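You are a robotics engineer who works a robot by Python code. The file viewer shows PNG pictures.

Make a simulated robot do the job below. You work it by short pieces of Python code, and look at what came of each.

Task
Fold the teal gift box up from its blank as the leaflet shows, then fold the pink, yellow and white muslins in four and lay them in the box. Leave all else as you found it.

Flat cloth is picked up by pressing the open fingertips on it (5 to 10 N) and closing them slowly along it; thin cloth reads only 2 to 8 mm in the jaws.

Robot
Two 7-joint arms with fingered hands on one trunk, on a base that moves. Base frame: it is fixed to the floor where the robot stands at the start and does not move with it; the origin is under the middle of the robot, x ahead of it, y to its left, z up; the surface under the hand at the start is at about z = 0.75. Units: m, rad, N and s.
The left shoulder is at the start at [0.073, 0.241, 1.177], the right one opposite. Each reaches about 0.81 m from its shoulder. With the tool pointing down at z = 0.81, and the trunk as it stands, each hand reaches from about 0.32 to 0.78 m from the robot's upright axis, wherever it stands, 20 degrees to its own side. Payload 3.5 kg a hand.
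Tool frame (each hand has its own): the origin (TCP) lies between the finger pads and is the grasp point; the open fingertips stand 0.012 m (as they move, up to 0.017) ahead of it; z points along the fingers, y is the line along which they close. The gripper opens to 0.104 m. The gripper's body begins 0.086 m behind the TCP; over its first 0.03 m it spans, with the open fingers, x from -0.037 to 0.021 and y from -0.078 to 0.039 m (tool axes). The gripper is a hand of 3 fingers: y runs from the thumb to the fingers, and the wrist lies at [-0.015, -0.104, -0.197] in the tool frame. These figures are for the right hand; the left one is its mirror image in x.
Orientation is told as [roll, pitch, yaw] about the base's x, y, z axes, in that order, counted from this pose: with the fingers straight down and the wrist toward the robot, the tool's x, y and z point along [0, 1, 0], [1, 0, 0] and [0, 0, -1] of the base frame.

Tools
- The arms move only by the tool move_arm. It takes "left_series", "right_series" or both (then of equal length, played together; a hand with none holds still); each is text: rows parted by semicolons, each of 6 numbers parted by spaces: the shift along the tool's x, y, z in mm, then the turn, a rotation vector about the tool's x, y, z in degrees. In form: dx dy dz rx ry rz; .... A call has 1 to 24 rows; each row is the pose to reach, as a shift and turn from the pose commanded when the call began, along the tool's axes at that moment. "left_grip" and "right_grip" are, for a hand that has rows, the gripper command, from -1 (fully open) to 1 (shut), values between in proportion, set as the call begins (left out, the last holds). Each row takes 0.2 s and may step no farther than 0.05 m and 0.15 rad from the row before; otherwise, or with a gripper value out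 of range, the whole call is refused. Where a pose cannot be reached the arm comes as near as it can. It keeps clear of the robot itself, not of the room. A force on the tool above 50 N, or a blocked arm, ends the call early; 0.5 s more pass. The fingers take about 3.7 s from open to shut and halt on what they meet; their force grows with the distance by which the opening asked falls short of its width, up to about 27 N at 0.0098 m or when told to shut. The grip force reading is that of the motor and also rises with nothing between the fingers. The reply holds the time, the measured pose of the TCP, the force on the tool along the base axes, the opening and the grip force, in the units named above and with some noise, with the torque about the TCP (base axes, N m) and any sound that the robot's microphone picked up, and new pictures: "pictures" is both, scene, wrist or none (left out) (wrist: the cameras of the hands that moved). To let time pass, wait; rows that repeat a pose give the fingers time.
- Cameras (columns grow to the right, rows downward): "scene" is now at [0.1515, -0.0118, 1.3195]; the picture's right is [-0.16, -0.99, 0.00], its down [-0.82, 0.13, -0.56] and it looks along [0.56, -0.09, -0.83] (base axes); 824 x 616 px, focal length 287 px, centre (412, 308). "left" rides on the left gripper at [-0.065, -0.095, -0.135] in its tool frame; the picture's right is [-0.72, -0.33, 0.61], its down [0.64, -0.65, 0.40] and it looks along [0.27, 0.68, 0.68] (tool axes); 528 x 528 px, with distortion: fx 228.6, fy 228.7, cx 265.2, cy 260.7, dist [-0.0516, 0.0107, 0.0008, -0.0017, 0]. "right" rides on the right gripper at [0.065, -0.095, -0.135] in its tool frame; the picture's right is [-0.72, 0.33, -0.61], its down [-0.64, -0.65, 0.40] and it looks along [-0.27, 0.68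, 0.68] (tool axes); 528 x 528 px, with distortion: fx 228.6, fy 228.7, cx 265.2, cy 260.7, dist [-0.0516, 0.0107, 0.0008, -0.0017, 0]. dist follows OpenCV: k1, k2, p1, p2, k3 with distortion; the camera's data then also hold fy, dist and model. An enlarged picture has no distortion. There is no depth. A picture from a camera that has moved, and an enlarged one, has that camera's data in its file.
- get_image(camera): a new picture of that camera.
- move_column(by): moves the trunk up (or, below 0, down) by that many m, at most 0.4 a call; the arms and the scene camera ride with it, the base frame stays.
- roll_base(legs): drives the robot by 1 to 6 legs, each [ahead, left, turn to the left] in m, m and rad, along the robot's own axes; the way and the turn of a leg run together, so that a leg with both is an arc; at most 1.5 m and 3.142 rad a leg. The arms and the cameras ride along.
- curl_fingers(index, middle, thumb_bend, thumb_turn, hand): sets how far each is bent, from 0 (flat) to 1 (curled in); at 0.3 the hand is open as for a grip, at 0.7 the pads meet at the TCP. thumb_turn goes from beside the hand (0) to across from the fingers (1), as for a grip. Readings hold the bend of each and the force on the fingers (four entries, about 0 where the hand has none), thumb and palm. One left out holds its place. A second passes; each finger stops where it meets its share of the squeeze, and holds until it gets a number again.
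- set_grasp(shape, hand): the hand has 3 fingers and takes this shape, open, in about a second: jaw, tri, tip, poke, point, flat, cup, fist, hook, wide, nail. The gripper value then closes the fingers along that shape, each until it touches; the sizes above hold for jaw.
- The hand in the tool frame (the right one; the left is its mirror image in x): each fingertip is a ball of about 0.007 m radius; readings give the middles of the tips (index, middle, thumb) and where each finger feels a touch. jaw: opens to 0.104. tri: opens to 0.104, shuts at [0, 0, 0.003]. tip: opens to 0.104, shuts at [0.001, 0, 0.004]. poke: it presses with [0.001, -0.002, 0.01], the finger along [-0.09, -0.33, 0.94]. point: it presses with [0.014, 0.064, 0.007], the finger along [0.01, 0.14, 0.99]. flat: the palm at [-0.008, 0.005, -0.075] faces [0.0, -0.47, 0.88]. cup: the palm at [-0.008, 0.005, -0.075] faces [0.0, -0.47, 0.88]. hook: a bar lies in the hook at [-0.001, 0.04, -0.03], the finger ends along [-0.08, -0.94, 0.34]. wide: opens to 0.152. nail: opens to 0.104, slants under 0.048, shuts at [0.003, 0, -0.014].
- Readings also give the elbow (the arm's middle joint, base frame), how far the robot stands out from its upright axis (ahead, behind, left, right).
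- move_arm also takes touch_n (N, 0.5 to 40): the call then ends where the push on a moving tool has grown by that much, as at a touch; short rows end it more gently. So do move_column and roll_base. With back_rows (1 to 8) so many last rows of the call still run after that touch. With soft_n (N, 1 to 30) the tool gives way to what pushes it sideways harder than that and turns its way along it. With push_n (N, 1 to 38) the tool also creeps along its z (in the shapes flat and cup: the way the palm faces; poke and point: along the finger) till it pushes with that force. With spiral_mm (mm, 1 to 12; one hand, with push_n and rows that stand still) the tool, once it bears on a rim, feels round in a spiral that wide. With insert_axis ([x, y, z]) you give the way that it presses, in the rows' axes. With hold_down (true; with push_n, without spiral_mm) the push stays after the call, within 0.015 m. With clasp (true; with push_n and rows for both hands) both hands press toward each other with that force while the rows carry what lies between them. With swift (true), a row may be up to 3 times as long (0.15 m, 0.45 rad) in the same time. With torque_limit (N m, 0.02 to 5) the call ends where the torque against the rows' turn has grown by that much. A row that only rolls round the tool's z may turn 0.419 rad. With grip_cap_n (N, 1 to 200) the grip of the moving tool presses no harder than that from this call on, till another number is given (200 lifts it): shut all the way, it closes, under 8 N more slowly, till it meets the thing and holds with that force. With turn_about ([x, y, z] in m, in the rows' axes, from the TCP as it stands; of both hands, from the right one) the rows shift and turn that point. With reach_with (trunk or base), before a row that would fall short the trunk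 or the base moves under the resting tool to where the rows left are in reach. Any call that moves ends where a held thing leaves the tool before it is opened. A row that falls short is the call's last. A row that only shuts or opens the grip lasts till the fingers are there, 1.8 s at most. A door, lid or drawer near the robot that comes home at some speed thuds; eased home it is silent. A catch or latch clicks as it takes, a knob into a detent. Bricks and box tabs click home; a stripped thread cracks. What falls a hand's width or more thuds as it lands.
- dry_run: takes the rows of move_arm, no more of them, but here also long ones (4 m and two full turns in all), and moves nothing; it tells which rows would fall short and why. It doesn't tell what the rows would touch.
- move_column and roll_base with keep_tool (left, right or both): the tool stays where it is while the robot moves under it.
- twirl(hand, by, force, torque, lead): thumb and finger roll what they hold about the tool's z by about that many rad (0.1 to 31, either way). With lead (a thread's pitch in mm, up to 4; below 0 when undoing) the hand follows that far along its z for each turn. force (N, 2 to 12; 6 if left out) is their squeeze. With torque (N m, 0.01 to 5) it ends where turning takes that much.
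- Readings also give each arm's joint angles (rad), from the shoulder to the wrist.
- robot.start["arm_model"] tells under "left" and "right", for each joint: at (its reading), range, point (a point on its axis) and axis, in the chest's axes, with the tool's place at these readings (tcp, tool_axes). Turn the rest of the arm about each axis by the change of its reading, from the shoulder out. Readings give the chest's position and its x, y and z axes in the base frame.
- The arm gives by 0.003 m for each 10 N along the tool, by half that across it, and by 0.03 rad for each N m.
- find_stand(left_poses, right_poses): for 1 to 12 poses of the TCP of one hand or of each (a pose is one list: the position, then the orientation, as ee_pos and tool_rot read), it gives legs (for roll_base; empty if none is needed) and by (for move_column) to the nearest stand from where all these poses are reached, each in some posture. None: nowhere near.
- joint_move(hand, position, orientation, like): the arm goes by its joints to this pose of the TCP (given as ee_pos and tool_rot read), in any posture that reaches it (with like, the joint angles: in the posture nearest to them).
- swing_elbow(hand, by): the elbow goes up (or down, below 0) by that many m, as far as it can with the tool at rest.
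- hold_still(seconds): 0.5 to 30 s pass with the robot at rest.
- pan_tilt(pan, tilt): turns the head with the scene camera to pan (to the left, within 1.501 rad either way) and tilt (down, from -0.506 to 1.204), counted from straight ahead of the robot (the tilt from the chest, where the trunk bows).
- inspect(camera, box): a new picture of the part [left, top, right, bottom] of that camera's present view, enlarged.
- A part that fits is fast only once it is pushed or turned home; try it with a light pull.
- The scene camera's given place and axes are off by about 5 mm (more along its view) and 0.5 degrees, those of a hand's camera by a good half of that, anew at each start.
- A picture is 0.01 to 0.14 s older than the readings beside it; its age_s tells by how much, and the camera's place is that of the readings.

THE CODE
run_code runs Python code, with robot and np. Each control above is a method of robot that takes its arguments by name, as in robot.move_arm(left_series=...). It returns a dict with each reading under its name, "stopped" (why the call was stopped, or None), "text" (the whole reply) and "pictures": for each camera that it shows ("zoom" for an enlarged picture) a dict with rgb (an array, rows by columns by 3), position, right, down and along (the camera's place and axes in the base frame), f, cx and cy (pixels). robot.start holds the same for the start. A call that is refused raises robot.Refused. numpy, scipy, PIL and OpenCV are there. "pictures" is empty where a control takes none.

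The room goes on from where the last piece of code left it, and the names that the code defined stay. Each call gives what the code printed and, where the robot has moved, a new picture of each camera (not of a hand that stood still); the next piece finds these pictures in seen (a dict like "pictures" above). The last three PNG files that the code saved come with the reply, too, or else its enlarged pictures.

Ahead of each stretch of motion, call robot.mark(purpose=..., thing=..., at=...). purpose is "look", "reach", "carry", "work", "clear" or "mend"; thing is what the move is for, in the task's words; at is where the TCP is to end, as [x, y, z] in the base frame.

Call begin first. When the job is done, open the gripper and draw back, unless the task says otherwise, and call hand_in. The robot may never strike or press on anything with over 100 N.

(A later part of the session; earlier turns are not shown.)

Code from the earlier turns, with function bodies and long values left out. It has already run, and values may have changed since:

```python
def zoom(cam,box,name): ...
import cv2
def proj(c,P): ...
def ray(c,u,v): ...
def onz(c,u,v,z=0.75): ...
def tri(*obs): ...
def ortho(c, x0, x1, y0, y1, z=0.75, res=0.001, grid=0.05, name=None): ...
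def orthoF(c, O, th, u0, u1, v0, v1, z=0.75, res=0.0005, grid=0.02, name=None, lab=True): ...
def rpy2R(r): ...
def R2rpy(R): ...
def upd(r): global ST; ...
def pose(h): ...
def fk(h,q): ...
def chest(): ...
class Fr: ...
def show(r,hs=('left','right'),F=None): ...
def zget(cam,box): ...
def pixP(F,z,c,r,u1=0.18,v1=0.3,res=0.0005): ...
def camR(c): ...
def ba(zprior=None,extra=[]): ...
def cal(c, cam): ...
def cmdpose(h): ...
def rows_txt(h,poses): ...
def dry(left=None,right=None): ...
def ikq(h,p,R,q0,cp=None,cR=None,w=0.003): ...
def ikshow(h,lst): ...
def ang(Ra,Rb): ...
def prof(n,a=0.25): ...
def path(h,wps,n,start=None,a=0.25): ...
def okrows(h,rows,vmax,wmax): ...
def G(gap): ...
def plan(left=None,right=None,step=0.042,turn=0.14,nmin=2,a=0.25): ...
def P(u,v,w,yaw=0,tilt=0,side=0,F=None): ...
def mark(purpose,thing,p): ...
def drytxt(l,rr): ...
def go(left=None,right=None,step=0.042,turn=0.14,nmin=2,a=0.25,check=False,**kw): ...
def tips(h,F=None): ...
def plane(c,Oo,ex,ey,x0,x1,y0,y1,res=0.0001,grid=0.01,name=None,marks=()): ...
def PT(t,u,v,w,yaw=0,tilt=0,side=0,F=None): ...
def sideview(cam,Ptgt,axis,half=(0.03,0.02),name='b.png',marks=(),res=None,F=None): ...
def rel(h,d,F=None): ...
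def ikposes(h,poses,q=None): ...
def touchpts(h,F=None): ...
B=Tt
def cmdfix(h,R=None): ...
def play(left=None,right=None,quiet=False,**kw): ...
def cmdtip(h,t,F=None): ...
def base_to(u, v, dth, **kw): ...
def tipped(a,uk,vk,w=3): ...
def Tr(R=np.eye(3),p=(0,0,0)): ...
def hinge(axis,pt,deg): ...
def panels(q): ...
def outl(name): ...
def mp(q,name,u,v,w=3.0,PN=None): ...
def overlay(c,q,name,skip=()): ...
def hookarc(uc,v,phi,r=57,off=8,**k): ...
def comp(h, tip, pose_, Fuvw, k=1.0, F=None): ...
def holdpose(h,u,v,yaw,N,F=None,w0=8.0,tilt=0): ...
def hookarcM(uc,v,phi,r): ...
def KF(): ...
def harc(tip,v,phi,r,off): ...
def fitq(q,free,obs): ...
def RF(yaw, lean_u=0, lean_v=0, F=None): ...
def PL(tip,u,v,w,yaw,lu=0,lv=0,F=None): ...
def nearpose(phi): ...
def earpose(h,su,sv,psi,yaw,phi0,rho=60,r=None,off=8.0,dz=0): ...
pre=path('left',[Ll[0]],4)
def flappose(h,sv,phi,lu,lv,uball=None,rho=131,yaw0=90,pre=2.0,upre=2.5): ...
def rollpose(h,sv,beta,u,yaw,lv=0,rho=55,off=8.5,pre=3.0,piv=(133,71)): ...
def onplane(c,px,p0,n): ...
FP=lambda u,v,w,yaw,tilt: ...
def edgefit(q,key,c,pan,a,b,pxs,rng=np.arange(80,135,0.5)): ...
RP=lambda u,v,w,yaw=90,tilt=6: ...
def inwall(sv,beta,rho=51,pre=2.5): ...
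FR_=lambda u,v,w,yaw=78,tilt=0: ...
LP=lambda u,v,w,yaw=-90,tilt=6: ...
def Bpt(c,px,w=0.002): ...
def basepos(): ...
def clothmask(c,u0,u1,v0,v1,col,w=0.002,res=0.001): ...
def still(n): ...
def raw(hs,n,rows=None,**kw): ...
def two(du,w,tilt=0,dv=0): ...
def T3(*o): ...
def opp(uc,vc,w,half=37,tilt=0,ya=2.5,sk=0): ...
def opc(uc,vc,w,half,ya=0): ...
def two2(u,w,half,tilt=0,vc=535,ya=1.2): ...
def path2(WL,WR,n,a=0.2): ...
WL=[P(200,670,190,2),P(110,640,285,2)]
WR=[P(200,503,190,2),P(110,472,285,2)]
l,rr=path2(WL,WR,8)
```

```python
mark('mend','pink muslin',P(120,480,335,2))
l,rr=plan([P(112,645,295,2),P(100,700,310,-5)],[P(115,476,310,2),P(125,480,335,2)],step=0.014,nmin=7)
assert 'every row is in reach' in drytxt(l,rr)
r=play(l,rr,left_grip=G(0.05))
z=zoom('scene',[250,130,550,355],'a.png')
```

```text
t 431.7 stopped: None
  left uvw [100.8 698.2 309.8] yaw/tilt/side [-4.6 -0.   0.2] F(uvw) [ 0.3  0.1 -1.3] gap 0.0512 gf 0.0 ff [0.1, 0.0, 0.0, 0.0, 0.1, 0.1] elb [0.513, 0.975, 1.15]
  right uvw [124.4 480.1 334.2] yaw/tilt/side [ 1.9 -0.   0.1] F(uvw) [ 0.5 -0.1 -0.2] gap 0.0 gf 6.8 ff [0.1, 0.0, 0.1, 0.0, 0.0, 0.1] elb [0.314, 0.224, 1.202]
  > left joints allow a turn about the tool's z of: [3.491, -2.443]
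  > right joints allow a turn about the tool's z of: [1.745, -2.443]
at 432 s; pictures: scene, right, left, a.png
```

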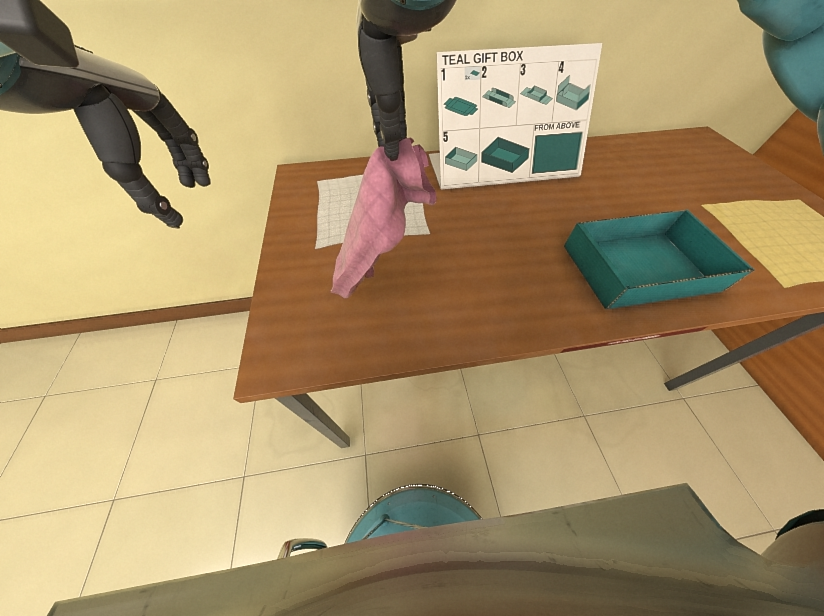

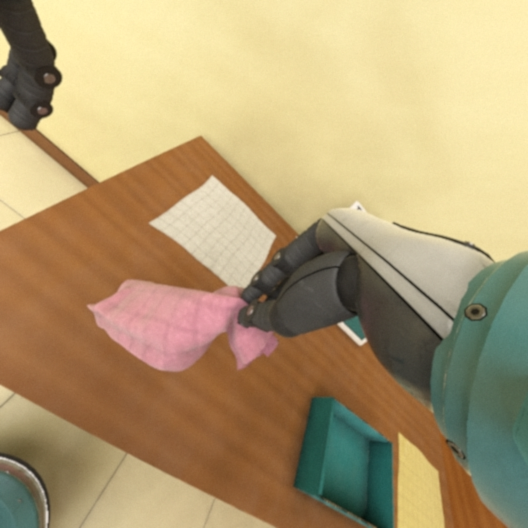

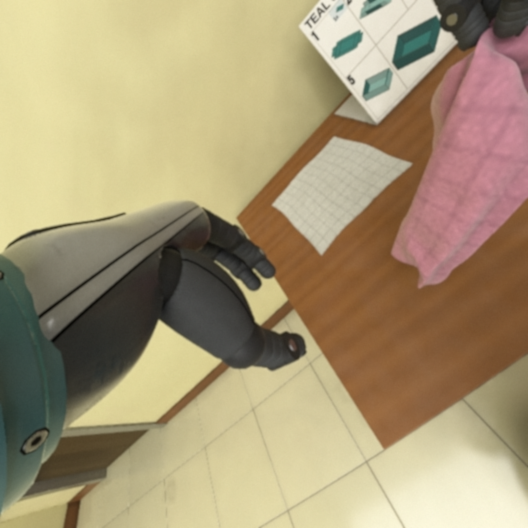

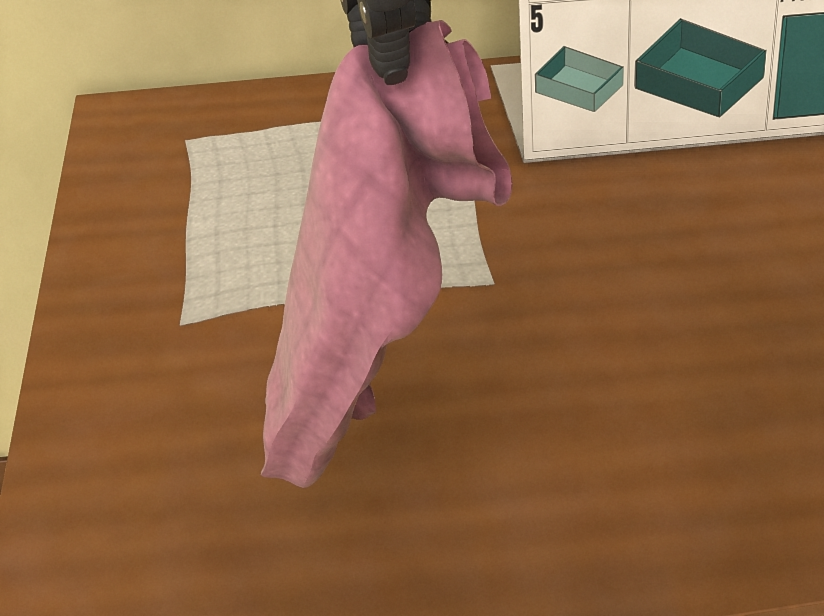

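```python
s=robot.get_image(camera='scene')['pictures']['scene']
zs=zoom('scene',[300,225,410,307],'a.png'); zs['parent']=s; cs2=cal(zs,'scene')
l0=robot.get_image(camera='left')['pictures']['left']
zl=zoom('left',[370,150,528,308],'b.png'); zl['parent']=l0; cl=cal(zl,'left')
r0=robot.get_image(camera='right')['pictures']['right']
zr=zoom('right',[70,240,220,390],'c.png'); zr['parent']=r0; cr=cal(zr,'right')
```

```text
at 436 s; pictures: a.png, b.png, c.png
```

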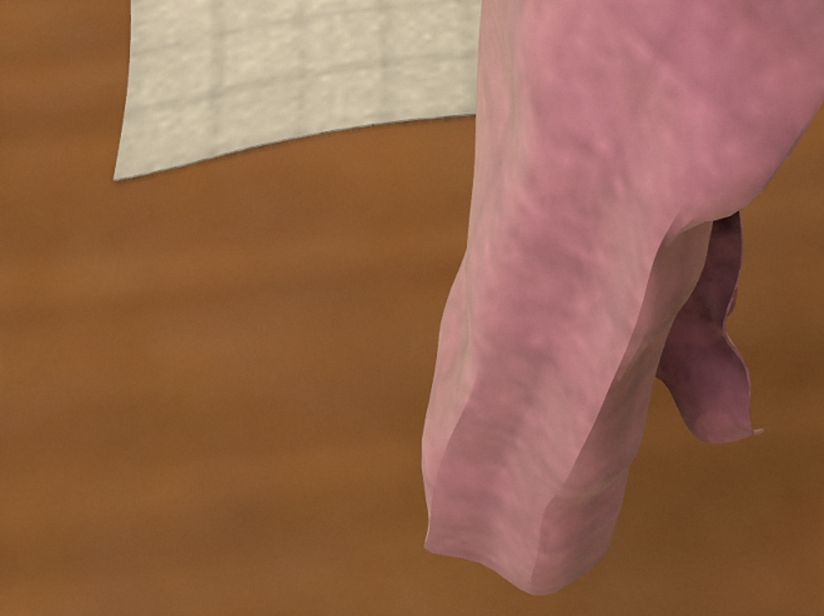

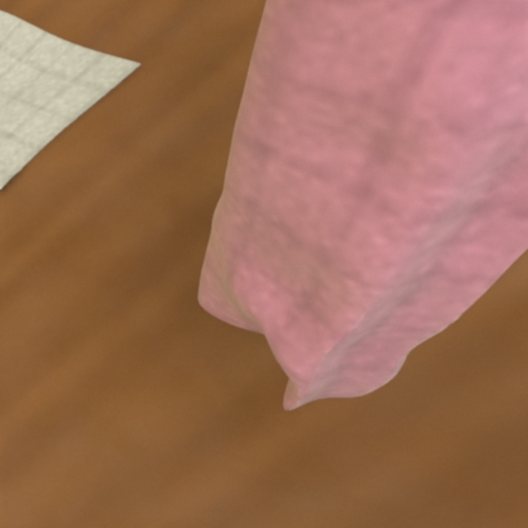

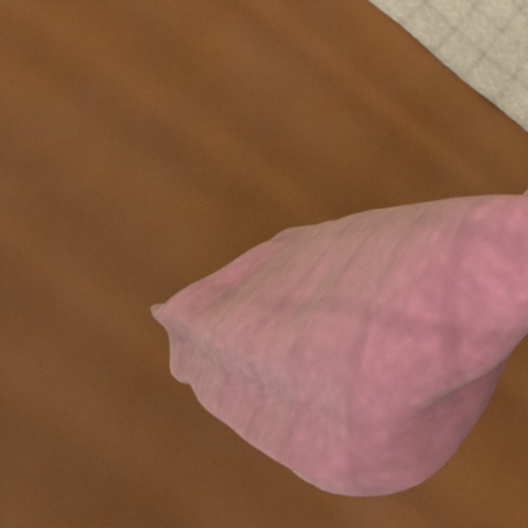

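```python
tp=P(135,490,335,100)
mark('mend','pink muslin',tp)
rr=path('right',[tp],15)
print(okrows('right',rr,.05,.15),drytxt(None,rr)[:200])
assert 'every row is in reach' in drytxt(None,rr)
r=play(None,rr)
s=robot.get_image(camera='scene')['pictures']['scene']
zs=zoom('scene',[270,130,530,325],'a.png'); zs['parent']=s; cs2=cal(zs,'scene')
l0=robot.get_image(camera='left')['pictures']['left']
zl=zoom('left',[260,30,528,298],'b.png'); zl['parent']=l0; cl=cal(zl,'left')
```

```text
True every row is in reach
right fingertips at the last pose, as now bent (base frame): [[0.544, 0.461, 1.08], [0.562, 0.454, 1.08], [0.547, 0.444, 1.081]]
t 440.2 stopped: None
  right uvw [134.  490.1 334.3] yaw/tilt/side [99.9  0.2  0. ] F(uvw) [ 0.1 -0.2  0.3] gap 0.0 gf 6.9 ff [0.0, 0.0, 0.1, 0.0, 0.0, 0.0] elb [0.339, 0.231, 1.135]
  > right joints allow a turn about the tool's z of: [3.316, -0.698]
at 440 s; pictures: scene, right, a.png, b.png
```

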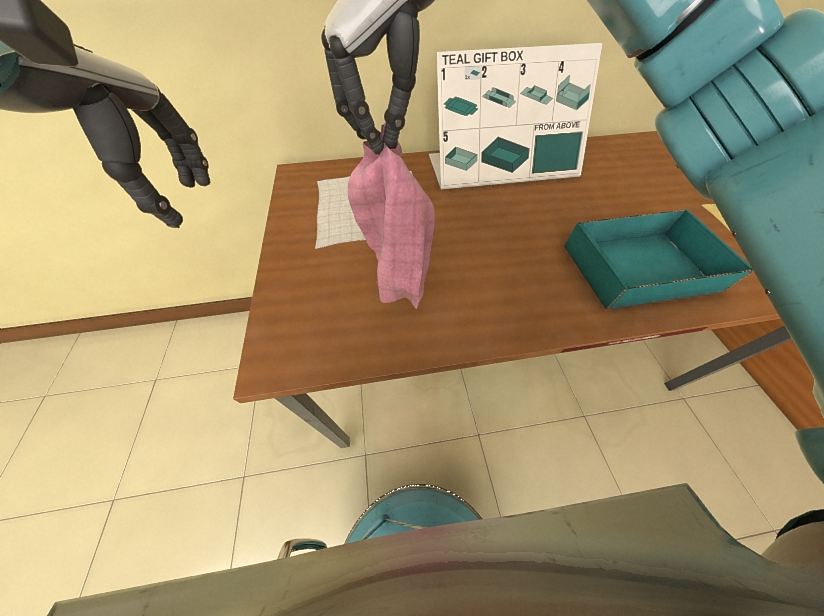

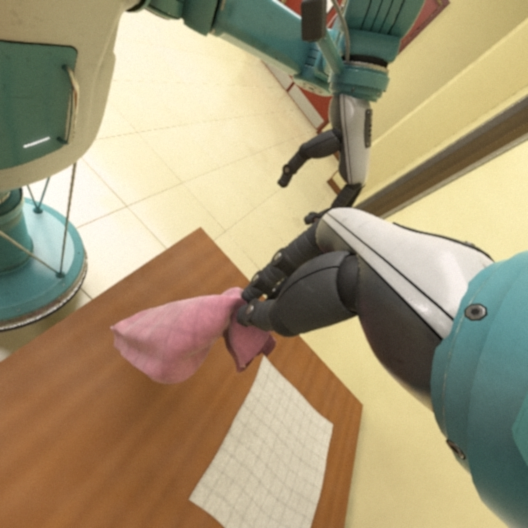

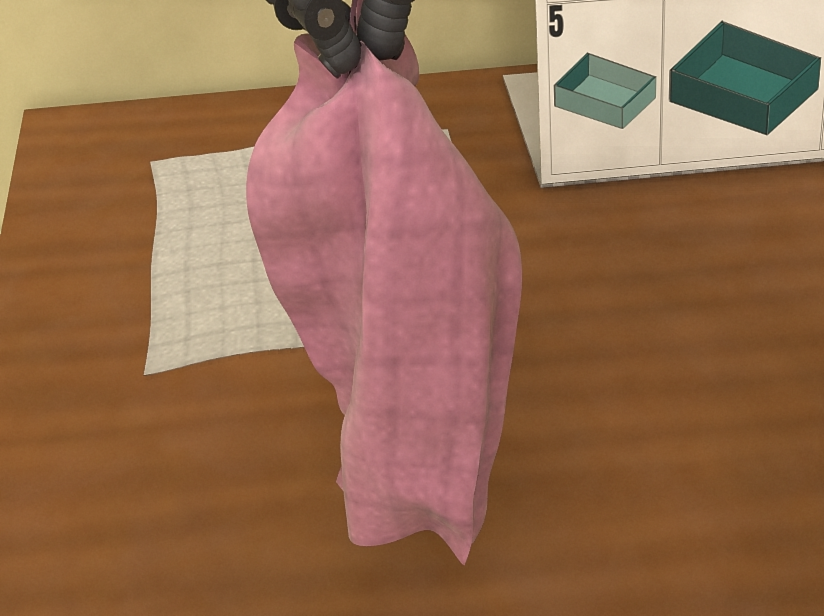

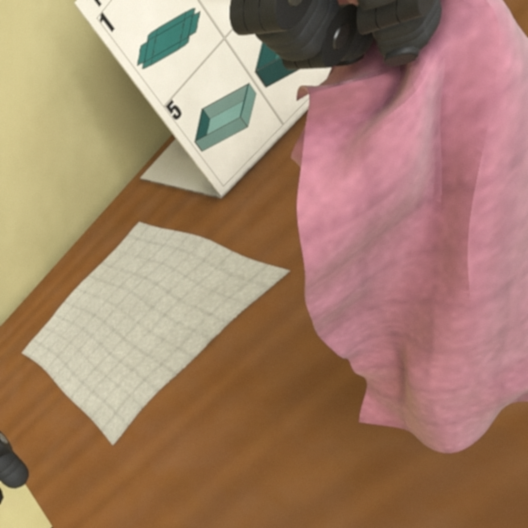

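```python
print('B',T3((cs2,336,481),(cl,360,421)))
print('kink',T3((cs2,343,414),(cl,364,379)))
print('low',T3((cs2,355,545),(cl,447,452)))
s=robot.get_image(camera='scene')['pictures']['scene']
zs=zoom('scene',[340,235,440,310],'a.png'); zs['parent']=s; cs3=cal(zs,'scene')
l0=robot.get_image(camera='left')['pictures']['left']
zl=zoom('left',[400,160,528,288],'b.png'); zl['parent']=l0; cl3=cal(zl,'left')
r0=robot.get_image(camera='right')['pictures']['right']
zr=zoom('right',[100,250,290,440],'c.png'); zr['parent']=r0; cr=cal(zr,'right')
```

```text
B (array([129.9, 519.7,  98.5]), array([0.1, 0.1]))
kink (array([132. , 511.8, 145.7]), array([1.8, 1.8]))
low (array([ 81. , 513.2, 104.6]), array([0.4, 0.4]))
at 440 s; pictures: a.png, b.png, c.png
```

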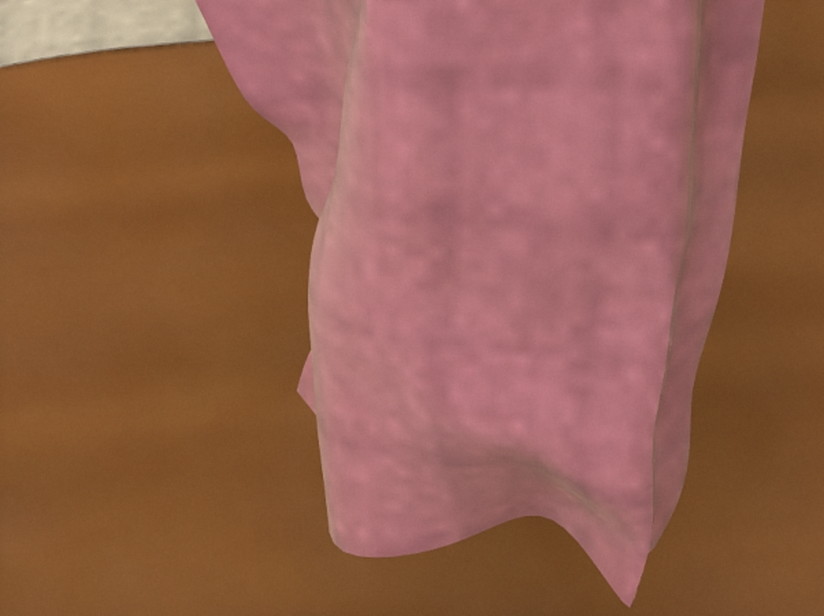

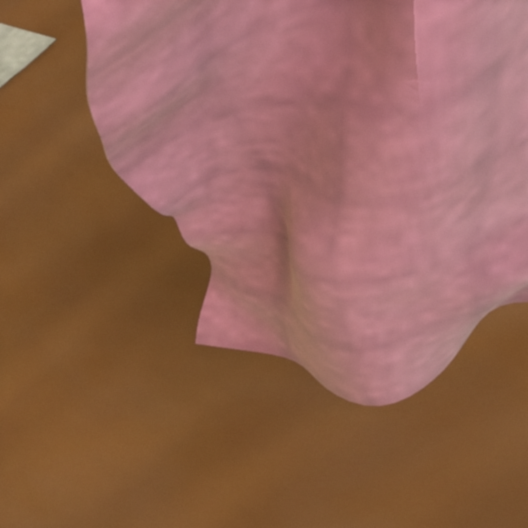

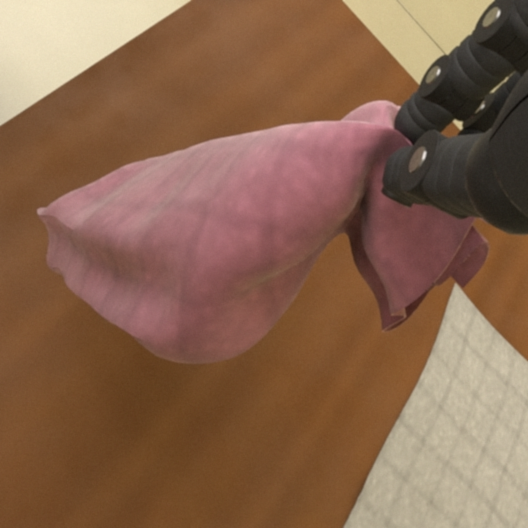

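```python
def Pd(u,v,w,dd,al,flip=False):
    # fingers come from horizontal direction dd (deg), al deg off the vertical; closing across
    d=np.array([np.cos(np.radians(dd)),np.sin(np.radians(dd)),0]);a=np.radians(al)
    z=-d*np.sin(a)-np.array([0,0,1])*np.cos(a);y=np.array([d[1],-d[0],0])*(-1 if flip else 1)
    x=np.cross(y,z);return B.p(u/1000,v/1000,w/1000),B.R@np.c_[x,y,z]
print(np.round(Pd(0,0,0,90,0)[1]-P(0,0,0,0)[1],3))
def dry1(h,wps):
    t=robot.dry_run(**{h+'_series':rows_txt(h,wps)})['text'];return t.split('\n')[0][:260]
for dd,al in[(38,40),(38,50),(50,40),(50,50),(60,45),(90,45)]:
    print(dd,al,dry1('left',[Pd(150,600,180,dd,al),Pd(112,511,100,dd,al)]))
for dd,al in[(180,45),(150,45)]:
    print(dd,al,dry1('left',[Pd(100,600,180,dd,al,dd>170),Pd(112,511,100,dd,al,dd>170)]))
for y,u,v in[(138,135,490),(150,100,490),(160,100,450),(150,135,450),(170,80,420)]:
    print(y,u,v,dry1('right',[P(u,v,335,y)]))
```

```text
[[ 0.  0.  0.]
 [ 0. -0.  0.]
 [ 0.  0.  0.]]
38 40 every row is in reach
38 50 every row is in reach
50 40 every row is in reach
50 50 every row is in reach
60 45 every row is in reach
90 45 every row is in reach
180 45 every row is in reach
150 45 left hand would fall short: row 1, 2 (row 1: joint 6, 7 at its end (1 is at the shoulder); short by 0.014 m and 0.105 rad; another posture of the arm reaches the last pose; with reach_with the robot looks for a place from which the rows are in reach)
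138 135 490 every row is in reach
150 100 490 every row is in reach
160 100 450 every row is in reach
150 135 450 every row is in reach
170 80 420 every row is in reach
at 440 s; pictures: scene
```

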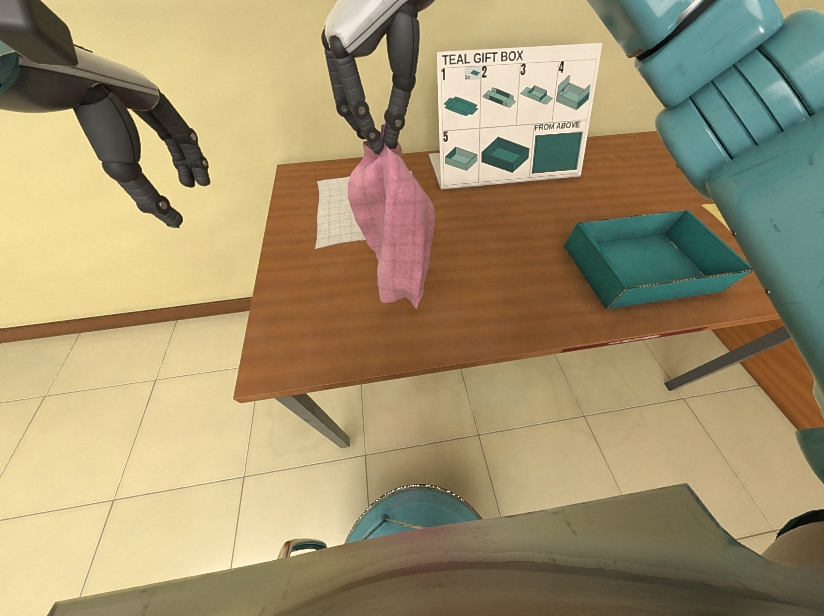

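```python
tr=P(105,465,335,155);tl=Pd(122,545,160,55,45)
mark('mend','pink muslin',tl)
l,rr=plan([Pd(125,640,240,70,22),tl],[tr],step=0.04,turn=0.14)
print(len(l),drytxt(l,rr)[:200])
assert 'every row is in reach' in drytxt(l,rr)
r=play(l,rr,left_grip=G(0.036))
s=robot.get_image(camera='scene')['pictures']['scene']
zs=zoom('scene',[320,200,500,335],'a.png'); zs['parent']=s; cs2=cal(zs,'scene')
l0=robot.get_image(camera='left')['pictures']['left']
zl=zoom('left',[220,200,480,460],'b.png'); zl['parent']=l0; cl=cal(zl,'left')
```

```text
9 every row is in reach
left fingertips at the last pose, as now bent (base frame): [[0.57, 0.478, 0.911], [0.58, 0.485, 0.899], [0.536, 0.535, 0.908]]
right fingertips at the last pose, as now bent (ba
t 442.6 stopped: None
  left uvw [122.9 543.4 159.3] yaw/tilt/side [-34.4  -0.1 -44.8] F(uvw) [ 2.2  1.  -2.8] gap 0.0363 gf 0.1 ff [0.0, 0.0, 0.0, 0.0, 0.0, 0.0] elb [0.517, 0.939, 1.002]
  right uvw [103.8 465.  334.6] yaw/tilt/side [154.6   0.1  -0.2] F(uvw) [0.5 0.4 0.6] gap 0.0 gf 7.1 ff [0.1, 0.0, 0.0, 0.0, 0.0, 0.1] elb [0.35, 0.282, 1.191]
  > left joints allow a turn about the tool's z of: [1.92, -2.618]
  > right joints allow a turn about the tool's z of: [4.712, 0.0]
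at 443 s; pictures: scene, right, left, a.png, b.png
```

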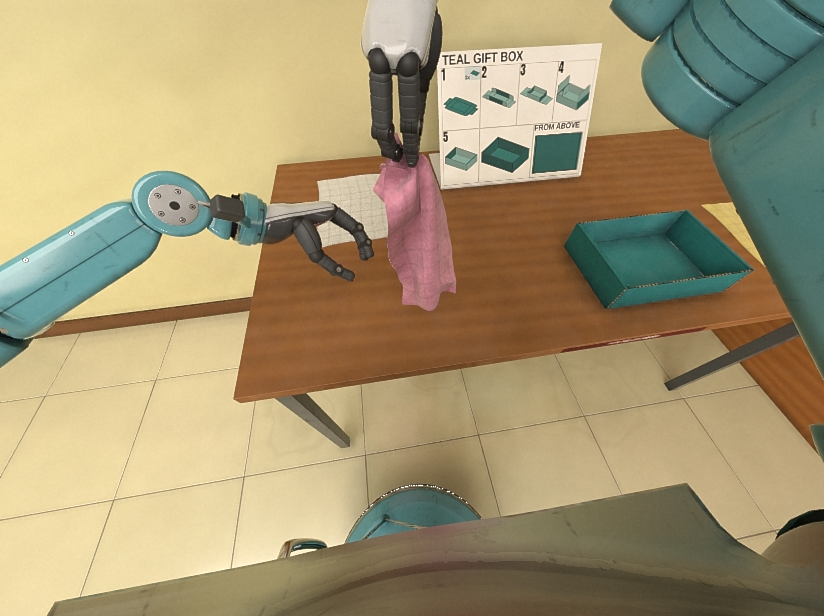

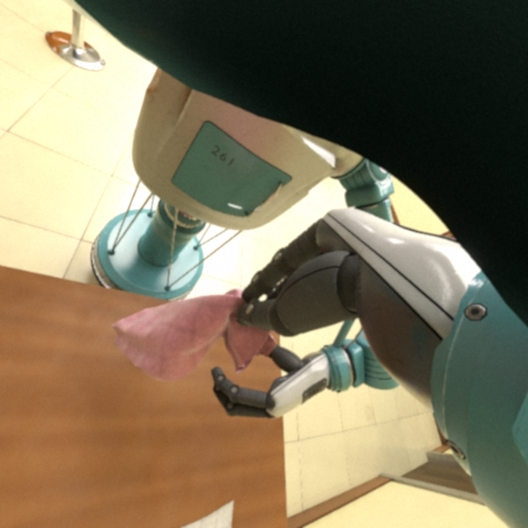

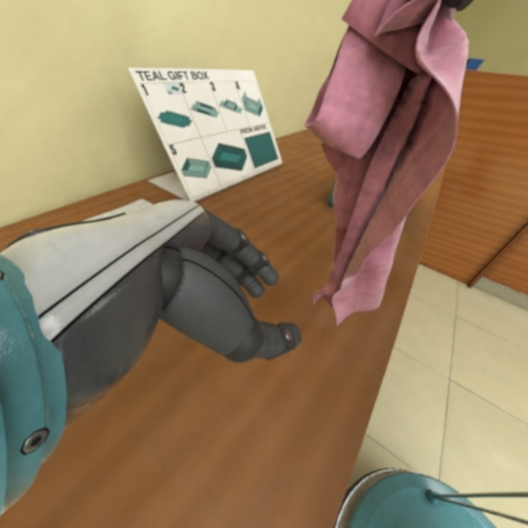

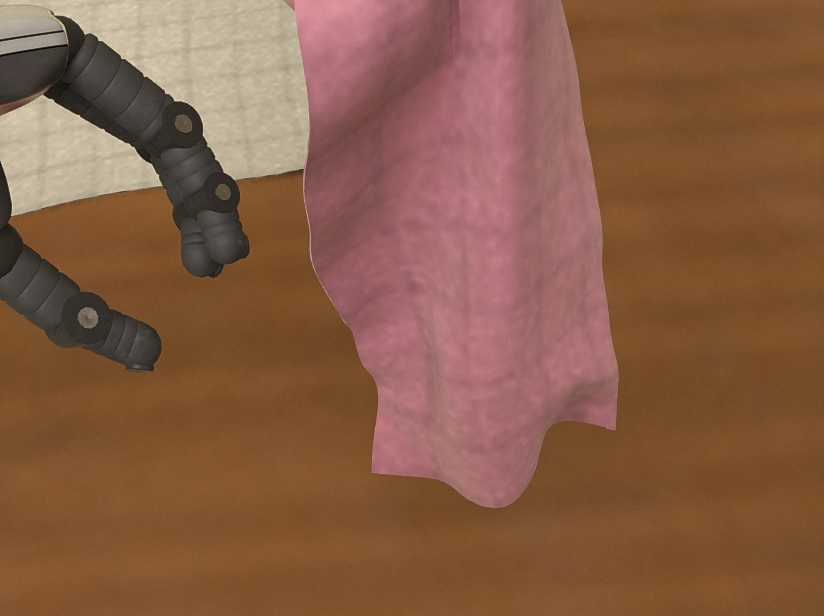

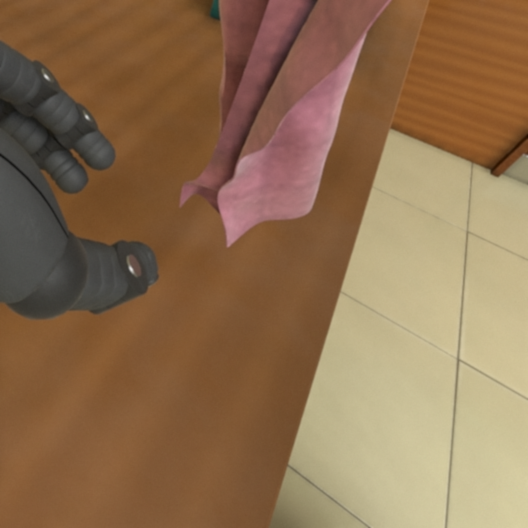

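```python
print('B',T3((cs2,372,472),(cl,228,247)))
print('kink',T3((cs2,377,385),(cl,218,195)))
print('low',T3((cs2,495,507),(cl,305,214)))
print('k2',T3((cs2,350,327),(cl,240,160)))
def ray(c,x,y):
    d=c['along']+c['right']*(x-c['cx'])/c['f']+c['down']*(y-c['cy'])/c['f'];return c['position'],d/np.linalg.norm(d)
o,d=ray(cl,180,207)
for t in np.arange(0.24,0.34,0.01):
    p=o+t*d;print(np.round(B.inv(p)*1000),np.round(proj(cs2,p[None])[0]))
zl2=zoom('left',[295,250,385,340],'b.png'); zl2['parent']=l0; cl2=cal(zl2,'left')
```

```text
B (array([ 78.2, 482.4,  98.5]), array([0.1, 0.1]))
kink (array([ 94.4, 477.8, 126.3]), array([1.2, 1.2]))
low (array([ 52. , 441.9, 106. ]), array([0.7, 0.7]))
k2 (array([ 90.9, 486.1, 162. ]), array([1.4, 1.4]))
[108. 486. 111.] [350. 388.]
[109. 480. 104.] [367. 396.]
[111. 474.  96.] [384. 404.]
[112. 467.  88.] [400. 411.]
[113. 461.  81.] [415. 418.]
[115. 455.  73.] [430. 426.]
[116. 449.  65.] [445. 432.]
[118. 442.  57.] [459. 439.]
[119. 436.  50.] [473. 446.]
[120. 430.  42.] [487. 452.]
[122. 424.  34.] [500. 458.]
at 443 s; pictures: b.png
```

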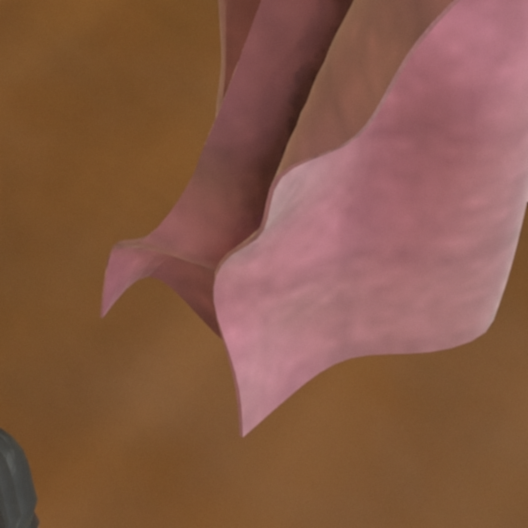

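```python
print(T3((cs2,440,479),(cl2,345,358)),T3((cs2,378,400),(cl2,215,275)),T3((cs2,372,472),(cl2,243,436)))
tg=Pd(80,467,113,88,55); pre=Pd(80,492,130,88,55)
mark('mend','pink muslin',tg)
l,rr=plan([Pd(88,520,146,80,52),pre],None,step=0.025,turn=0.12)
assert 'every row is in reach' in drytxt(l,rr)
r=play(l,rr,left_grip=G(0.026))
print(tips('left').round())
s=robot.get_image(camera='scene')['pictures']['scene']
zs=zoom('scene',[340,225,480,330],'a.png'); zs['parent']=s; cs2=cal(zs,'scene')
l0=robot.get_image(camera='left')['pictures']['left']
zl=zoom('left',[220,220,420,420],'b.png'); zl['parent']=l0; cl=cal(zl,'left')
```

```text
Traceback (most recent call last):
  File "code184", line 1, in <module>
    print(T3((cs2,440,479),(cl2,345,358)),T3((cs2,378,400),(cl2,215,275)),T3((cs2,372,472),(cl2,243,436)))
          ~~^^^^^^^^^^^^^^^^^^^^^^^^^^^^^
  File "code122", line 2, in T3
    x=tri(*o);return np.round(B.inv(x[0])*1000,1),np.round(np.array(x[1])*1000,1)
  File "code3", line 25, in tri
    d=ray(c,u,v);M=np.eye(3)-np.outer(d,d);A+=M;b+=M@c['position']
                   ~~~~~~~~~^~~~~~~~~~~~~~
ValueError: operands could not be broadcast together with shapes (3,3) (6,6)
at 443 s; pictures: none, as the robot has not moved
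```

```python
def ray(c,u,v):
    a=(u-c['cx'])/c['f'];b=(v-c['cy'])/c.get('fy',c['f'])
    if c.get('dist') is not None:
        p=cv2.undistortPoints(np.array([[[a,b]]],float),np.eye(3),np.array(c['dist'],float));a,b=p[0,0]
    d=a*c['right']+b*c['down']+c['along'];return d/np.linalg.norm(d)
print(T3((cs2,440,479),(cl2,345,358)),T3((cs2,378,400),(cl2,215,275)),T3((cs2,372,472),(cl2,243,436)))
tg=Pd(80,467,113,88,55); pre=Pd(80,492,130,88,55)
mark('mend','pink muslin',tg)
l,rr=plan([Pd(88,520,146,80,52),pre],None,step=0.025,turn=0.12)
assert 'every row is in reach' in drytxt(l,rr)
r=play(l,rr,left_grip=G(0.026))
print(tips('left').round())
s=robot.get_image(camera='scene')['pictures']['scene']
zs=zoom('scene',[340,225,480,330],'a.png'); zs['parent']=s; cs2=cal(zs,'scene')
l0=robot.get_image(camera='left')['pictures']['left']
zl=zoom('left',[220,220,420,420],'b.png'); zl['parent']=l0; cl=cal(zl,'left')
```

```text
(array([ 69.4, 458.5, 102.2]), array([0.6, 0.6])) (array([ 93.2, 476.6, 123.2]), array([1.6, 1.6])) (array([ 78.4, 482.4,  98.3]), array([0.1, 0.1]))
t 445.2 stopped: None
  left uvw [ 81.6 490.3 129.4] yaw/tilt/side [ -1.8  -0.2 -54.9] F(uvw) [ 1.4  2.2 -5. ] gap 0.026 gf 0.1 ff [0.0, 0.0, 0.1, 0.0, 0.1, 0.0] elb [0.474, 0.941, 0.922]
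  > left joints allow a turn about the tool's z of: [6.109, -1.745]
[[101. 483. 132.]
 [102. 493. 117.]
 [ 60. 488. 128.]]
at 445 s; pictures: scene, left, a.png, b.png
```

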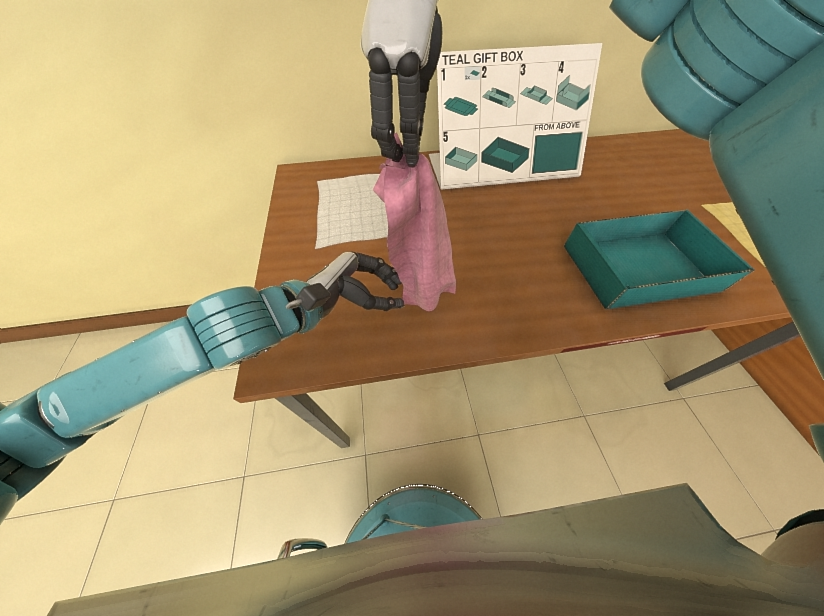

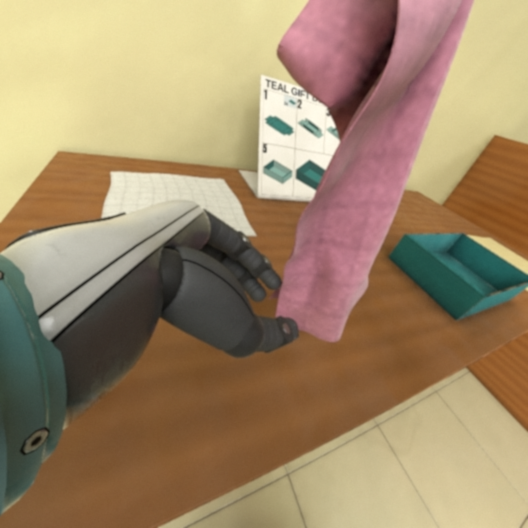

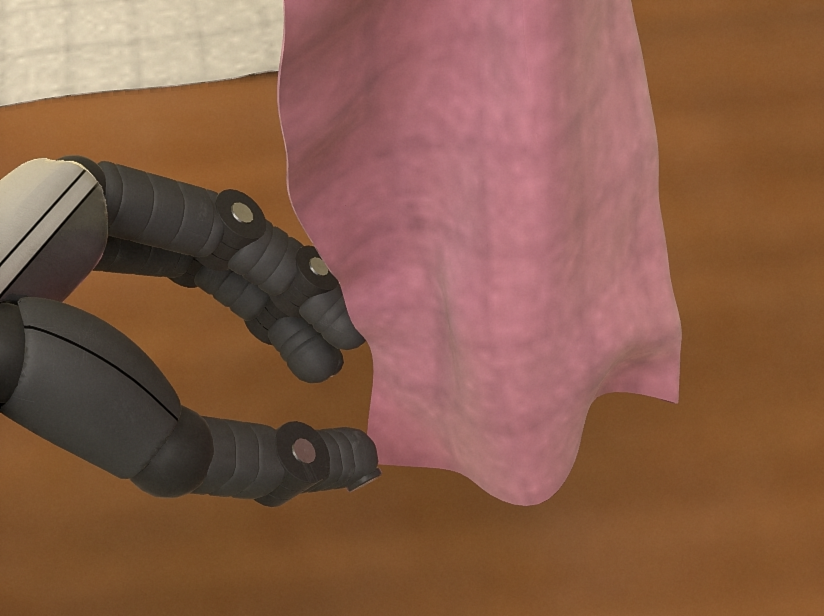

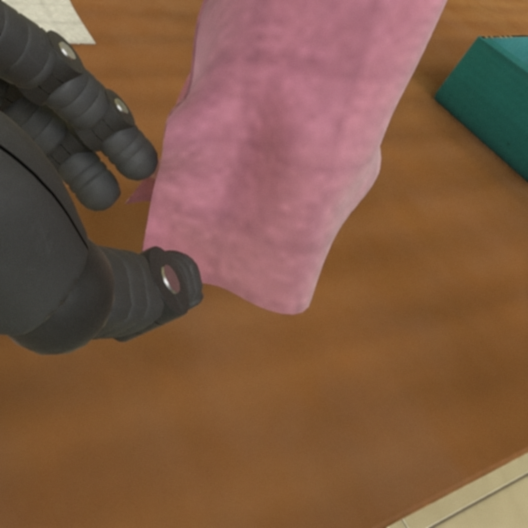

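```python
print('D',T3((cl2,103,317),(cl,128,203)))
tg=Pd(81,472,113,88,55)
l,rr=plan([tg],None,step=0.012,turn=0.12)
r=play(l,rr,quiet=True)
r=raw(['left'],2,left_grip=1,grip_cap_n=12)
print(tips('left').round())
zs=zoom('scene',[340,225,480,330],'a.png');zl=zoom('left',[220,220,420,420],'b.png')
```

```text
D (array([110.9, 471.8,  96.1]), array([1.5, 1.5]))
t 448.4 stopped: None
  left uvw [ 82.  470.9 112.4] yaw/tilt/side [ -1.9  -0.2 -54.8] F(uvw) [ 1.7  2.  -4.9] gap 0.0 gf 11.6 ff [0.1, 0.0, 0.0, 0.0, 0.0, 0.0] elb [0.469, 0.923, 0.907]
  > left_mean force: [2.33, 1.49, -5.29]
  > right_mean force: [0.38, 0.06, 0.41]
  > left joints allow a turn about the tool's z of: [6.109, -1.92]
[[ 87. 464. 114.]
 [ 86. 473. 100.]
 [ 75. 468. 109.]]
at 449 s; pictures: scene, left, a.png, b.png
```

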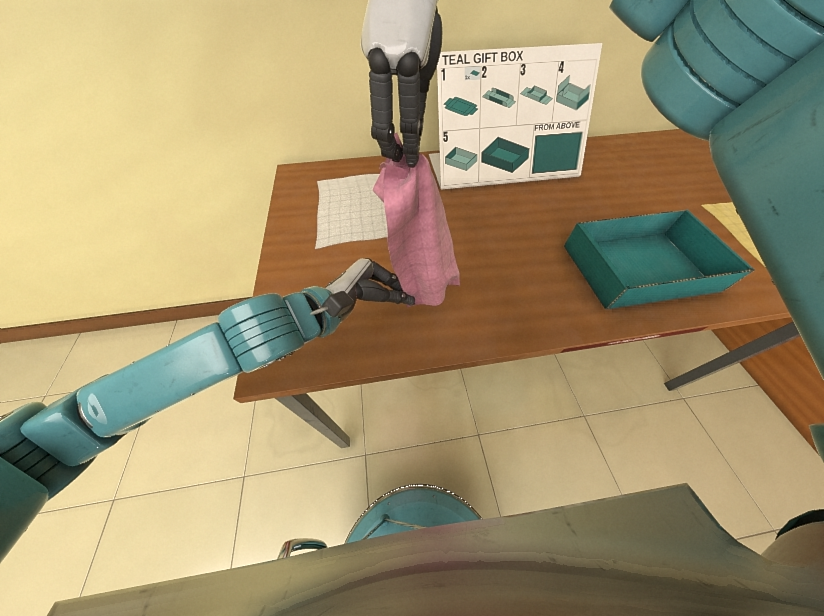

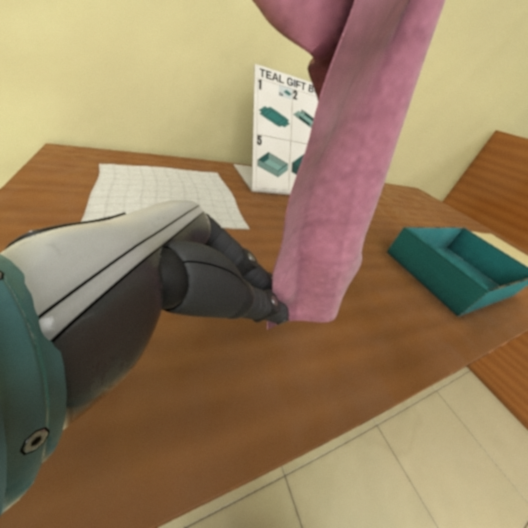

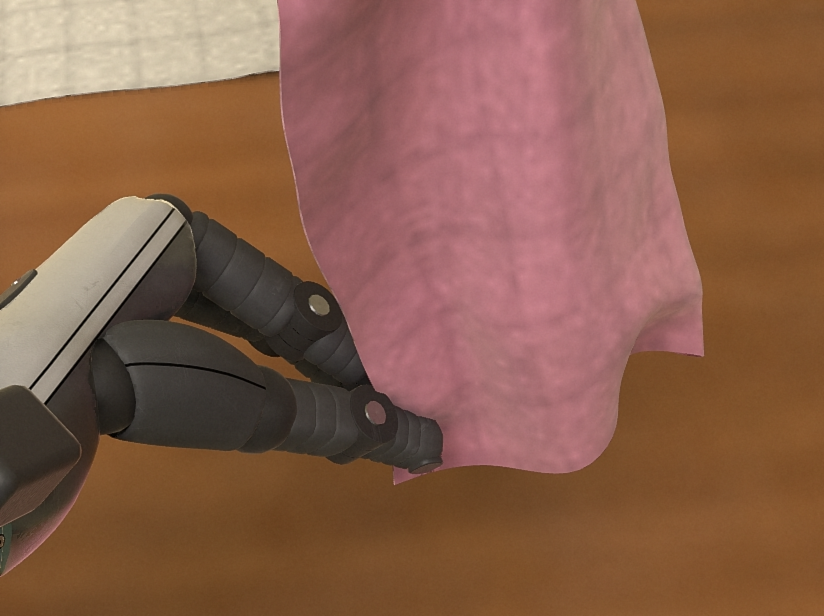

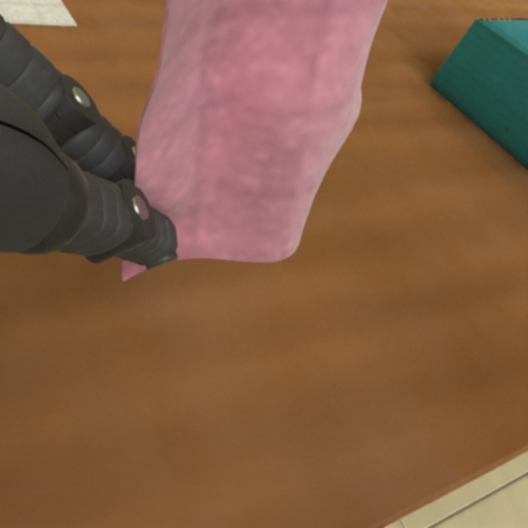

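```python
cmdfix('left',pose('left')[1])
WL=[Pd(88,530,160,88,48),Pd(110,605,280,90,20),P(130,620,395,0,0,10)]
WR=[P(104,463,325,145),P(112,460,295,118),P(120,465,265,90)]
mark('mend','pink muslin',WL[-1])
l,rr=path2(WL,WR,13)
print(okrows('left',l,.05,.15),okrows('right',rr,.05,.15),drytxt(l,rr)[:200])
print([int(np.linalg.norm(a[0]-b[0])*1000) for a,b in zip(l,rr)])
assert 'every row is in reach' in drytxt(l,rr)
r=play(l,rr)
zs=zoom('scene',[200,100,520,340],'a.png')
```

```text
True True every row is in reach
left fingertips at the last pose, as now bent (base frame): [[0.591, 0.572, 1.139], [0.596, 0.587, 1.142], [0.583, 0.581, 1.141]]
right fingertips at the last pose, as now bent (
[217, 203, 183, 164, 150, 144, 145, 147, 156, 169, 185, 197, 202]
t 452.7 stopped: None
  left uvw [128.7 619.7 394.5] yaw/tilt/side [ 0.3  0.1 10.2] F(uvw) [ 0.  -0.4 -0.5] gap 0.0 gf 12.0 ff [0.1, 0.1, 0.0, 0.0, 0.1, 0.1] elb [0.508, 0.856, 1.247]
  right uvw [119.4 465.2 264.1] yaw/tilt/side [90.   0.1 -0.1] F(uvw) [0.4 0.4 1. ] gap 0.0 gf 7.0 ff [0.1, 0.1, 0.0, 0.0, 0.1, 0.1] elb [0.279, 0.172, 1.176]
  > left joints allow a turn about the tool's z of: [2.094, -1.571]
  > right joints allow a turn about the tool's z of: [2.443, -1.571]
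at 453 s; pictures: scene, right, left, a.png
```

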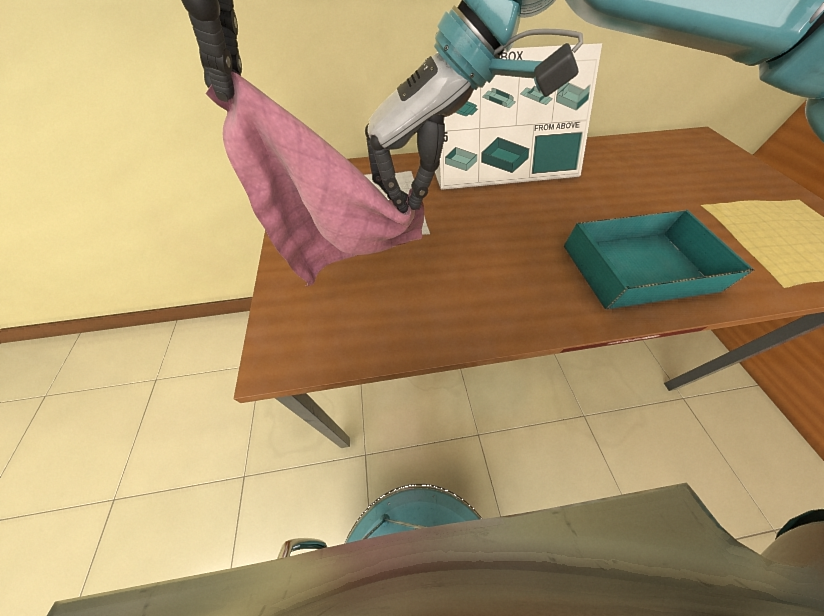

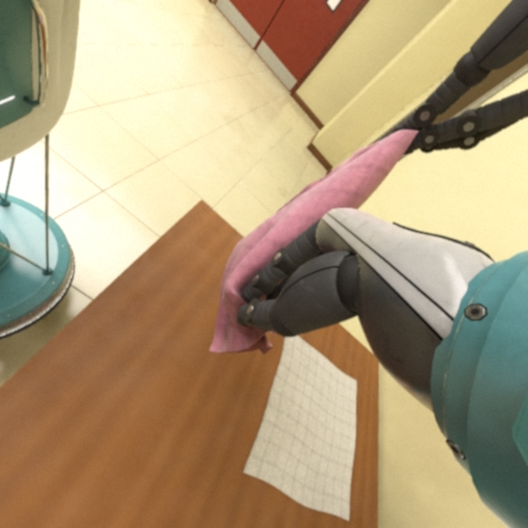

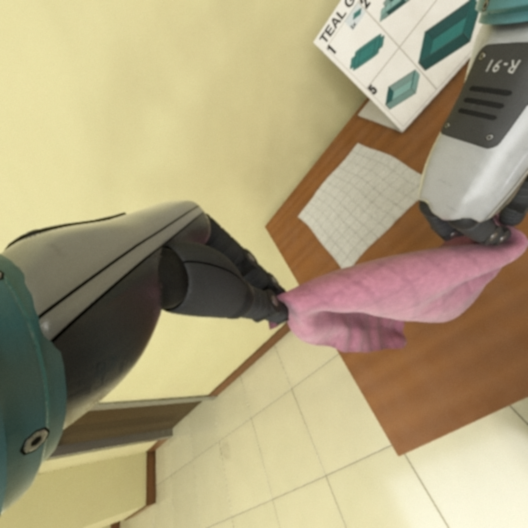

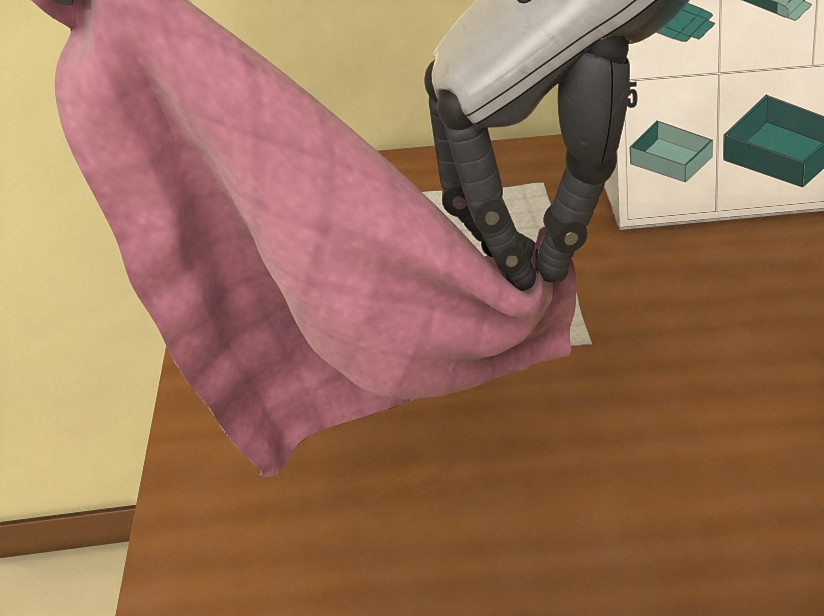

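```python
r=raw(['right'],3,right_grip=G(0.04))
tr=Pd(130,440,210,-70,40,True)
mark('mend','pink muslin',tr)
l,rr=plan(None,[P(120,445,280,75),tr],step=0.04,turn=0.14)
print(len(rr),drytxt(l,rr)[:150])
assert 'every row is in reach' in drytxt(l,rr)
r=play(l,rr)
s=robot.get_image(camera='scene')['pictures']['scene']
zs=zoom('scene',[130,70,470,325],'a.png')
```

```text
t 456.5 stopped: None
  right uvw [119.4 465.1 264.1] yaw/tilt/side [90.1  0.1 -0.1] F(uvw) [0.3 0.4 0.5] gap 0.0381 gf 0.0 ff [0.1, 0.1, 0.0, 0.1, 0.0, 0.1] elb [0.279, 0.172, 1.176]
  > left_mean force: [-0.23, -0.16, -0.24]
  > right_mean force: [0.32, 0.07, 0.6]
  > right joints allow a turn about the tool's z of: [2.443, -1.571]
13 every row is in reach
right fingertips at the last pose, as now bent (base frame): [[0.556, 0.416, 0.961], [0.557, 0.402, 0.95], [0.502, 0.41, 0.958]]
t 460.0 stopped: None
  right uvw [130.5 440.4 210.2] yaw/tilt/side [20.   0.2 40.4] F(uvw) [ 1.3 -0.8  0.9] gap 0.0381 gf 0.1 ff [0.1, 0.0, 0.1, 0.1, 0.1, 0.0] elb [0.199, 0.117, 1.164]
  > right joints allow a turn about the tool's z of: [2.967, -2.967]
at 460 s; pictures: scene, right, a.png
```

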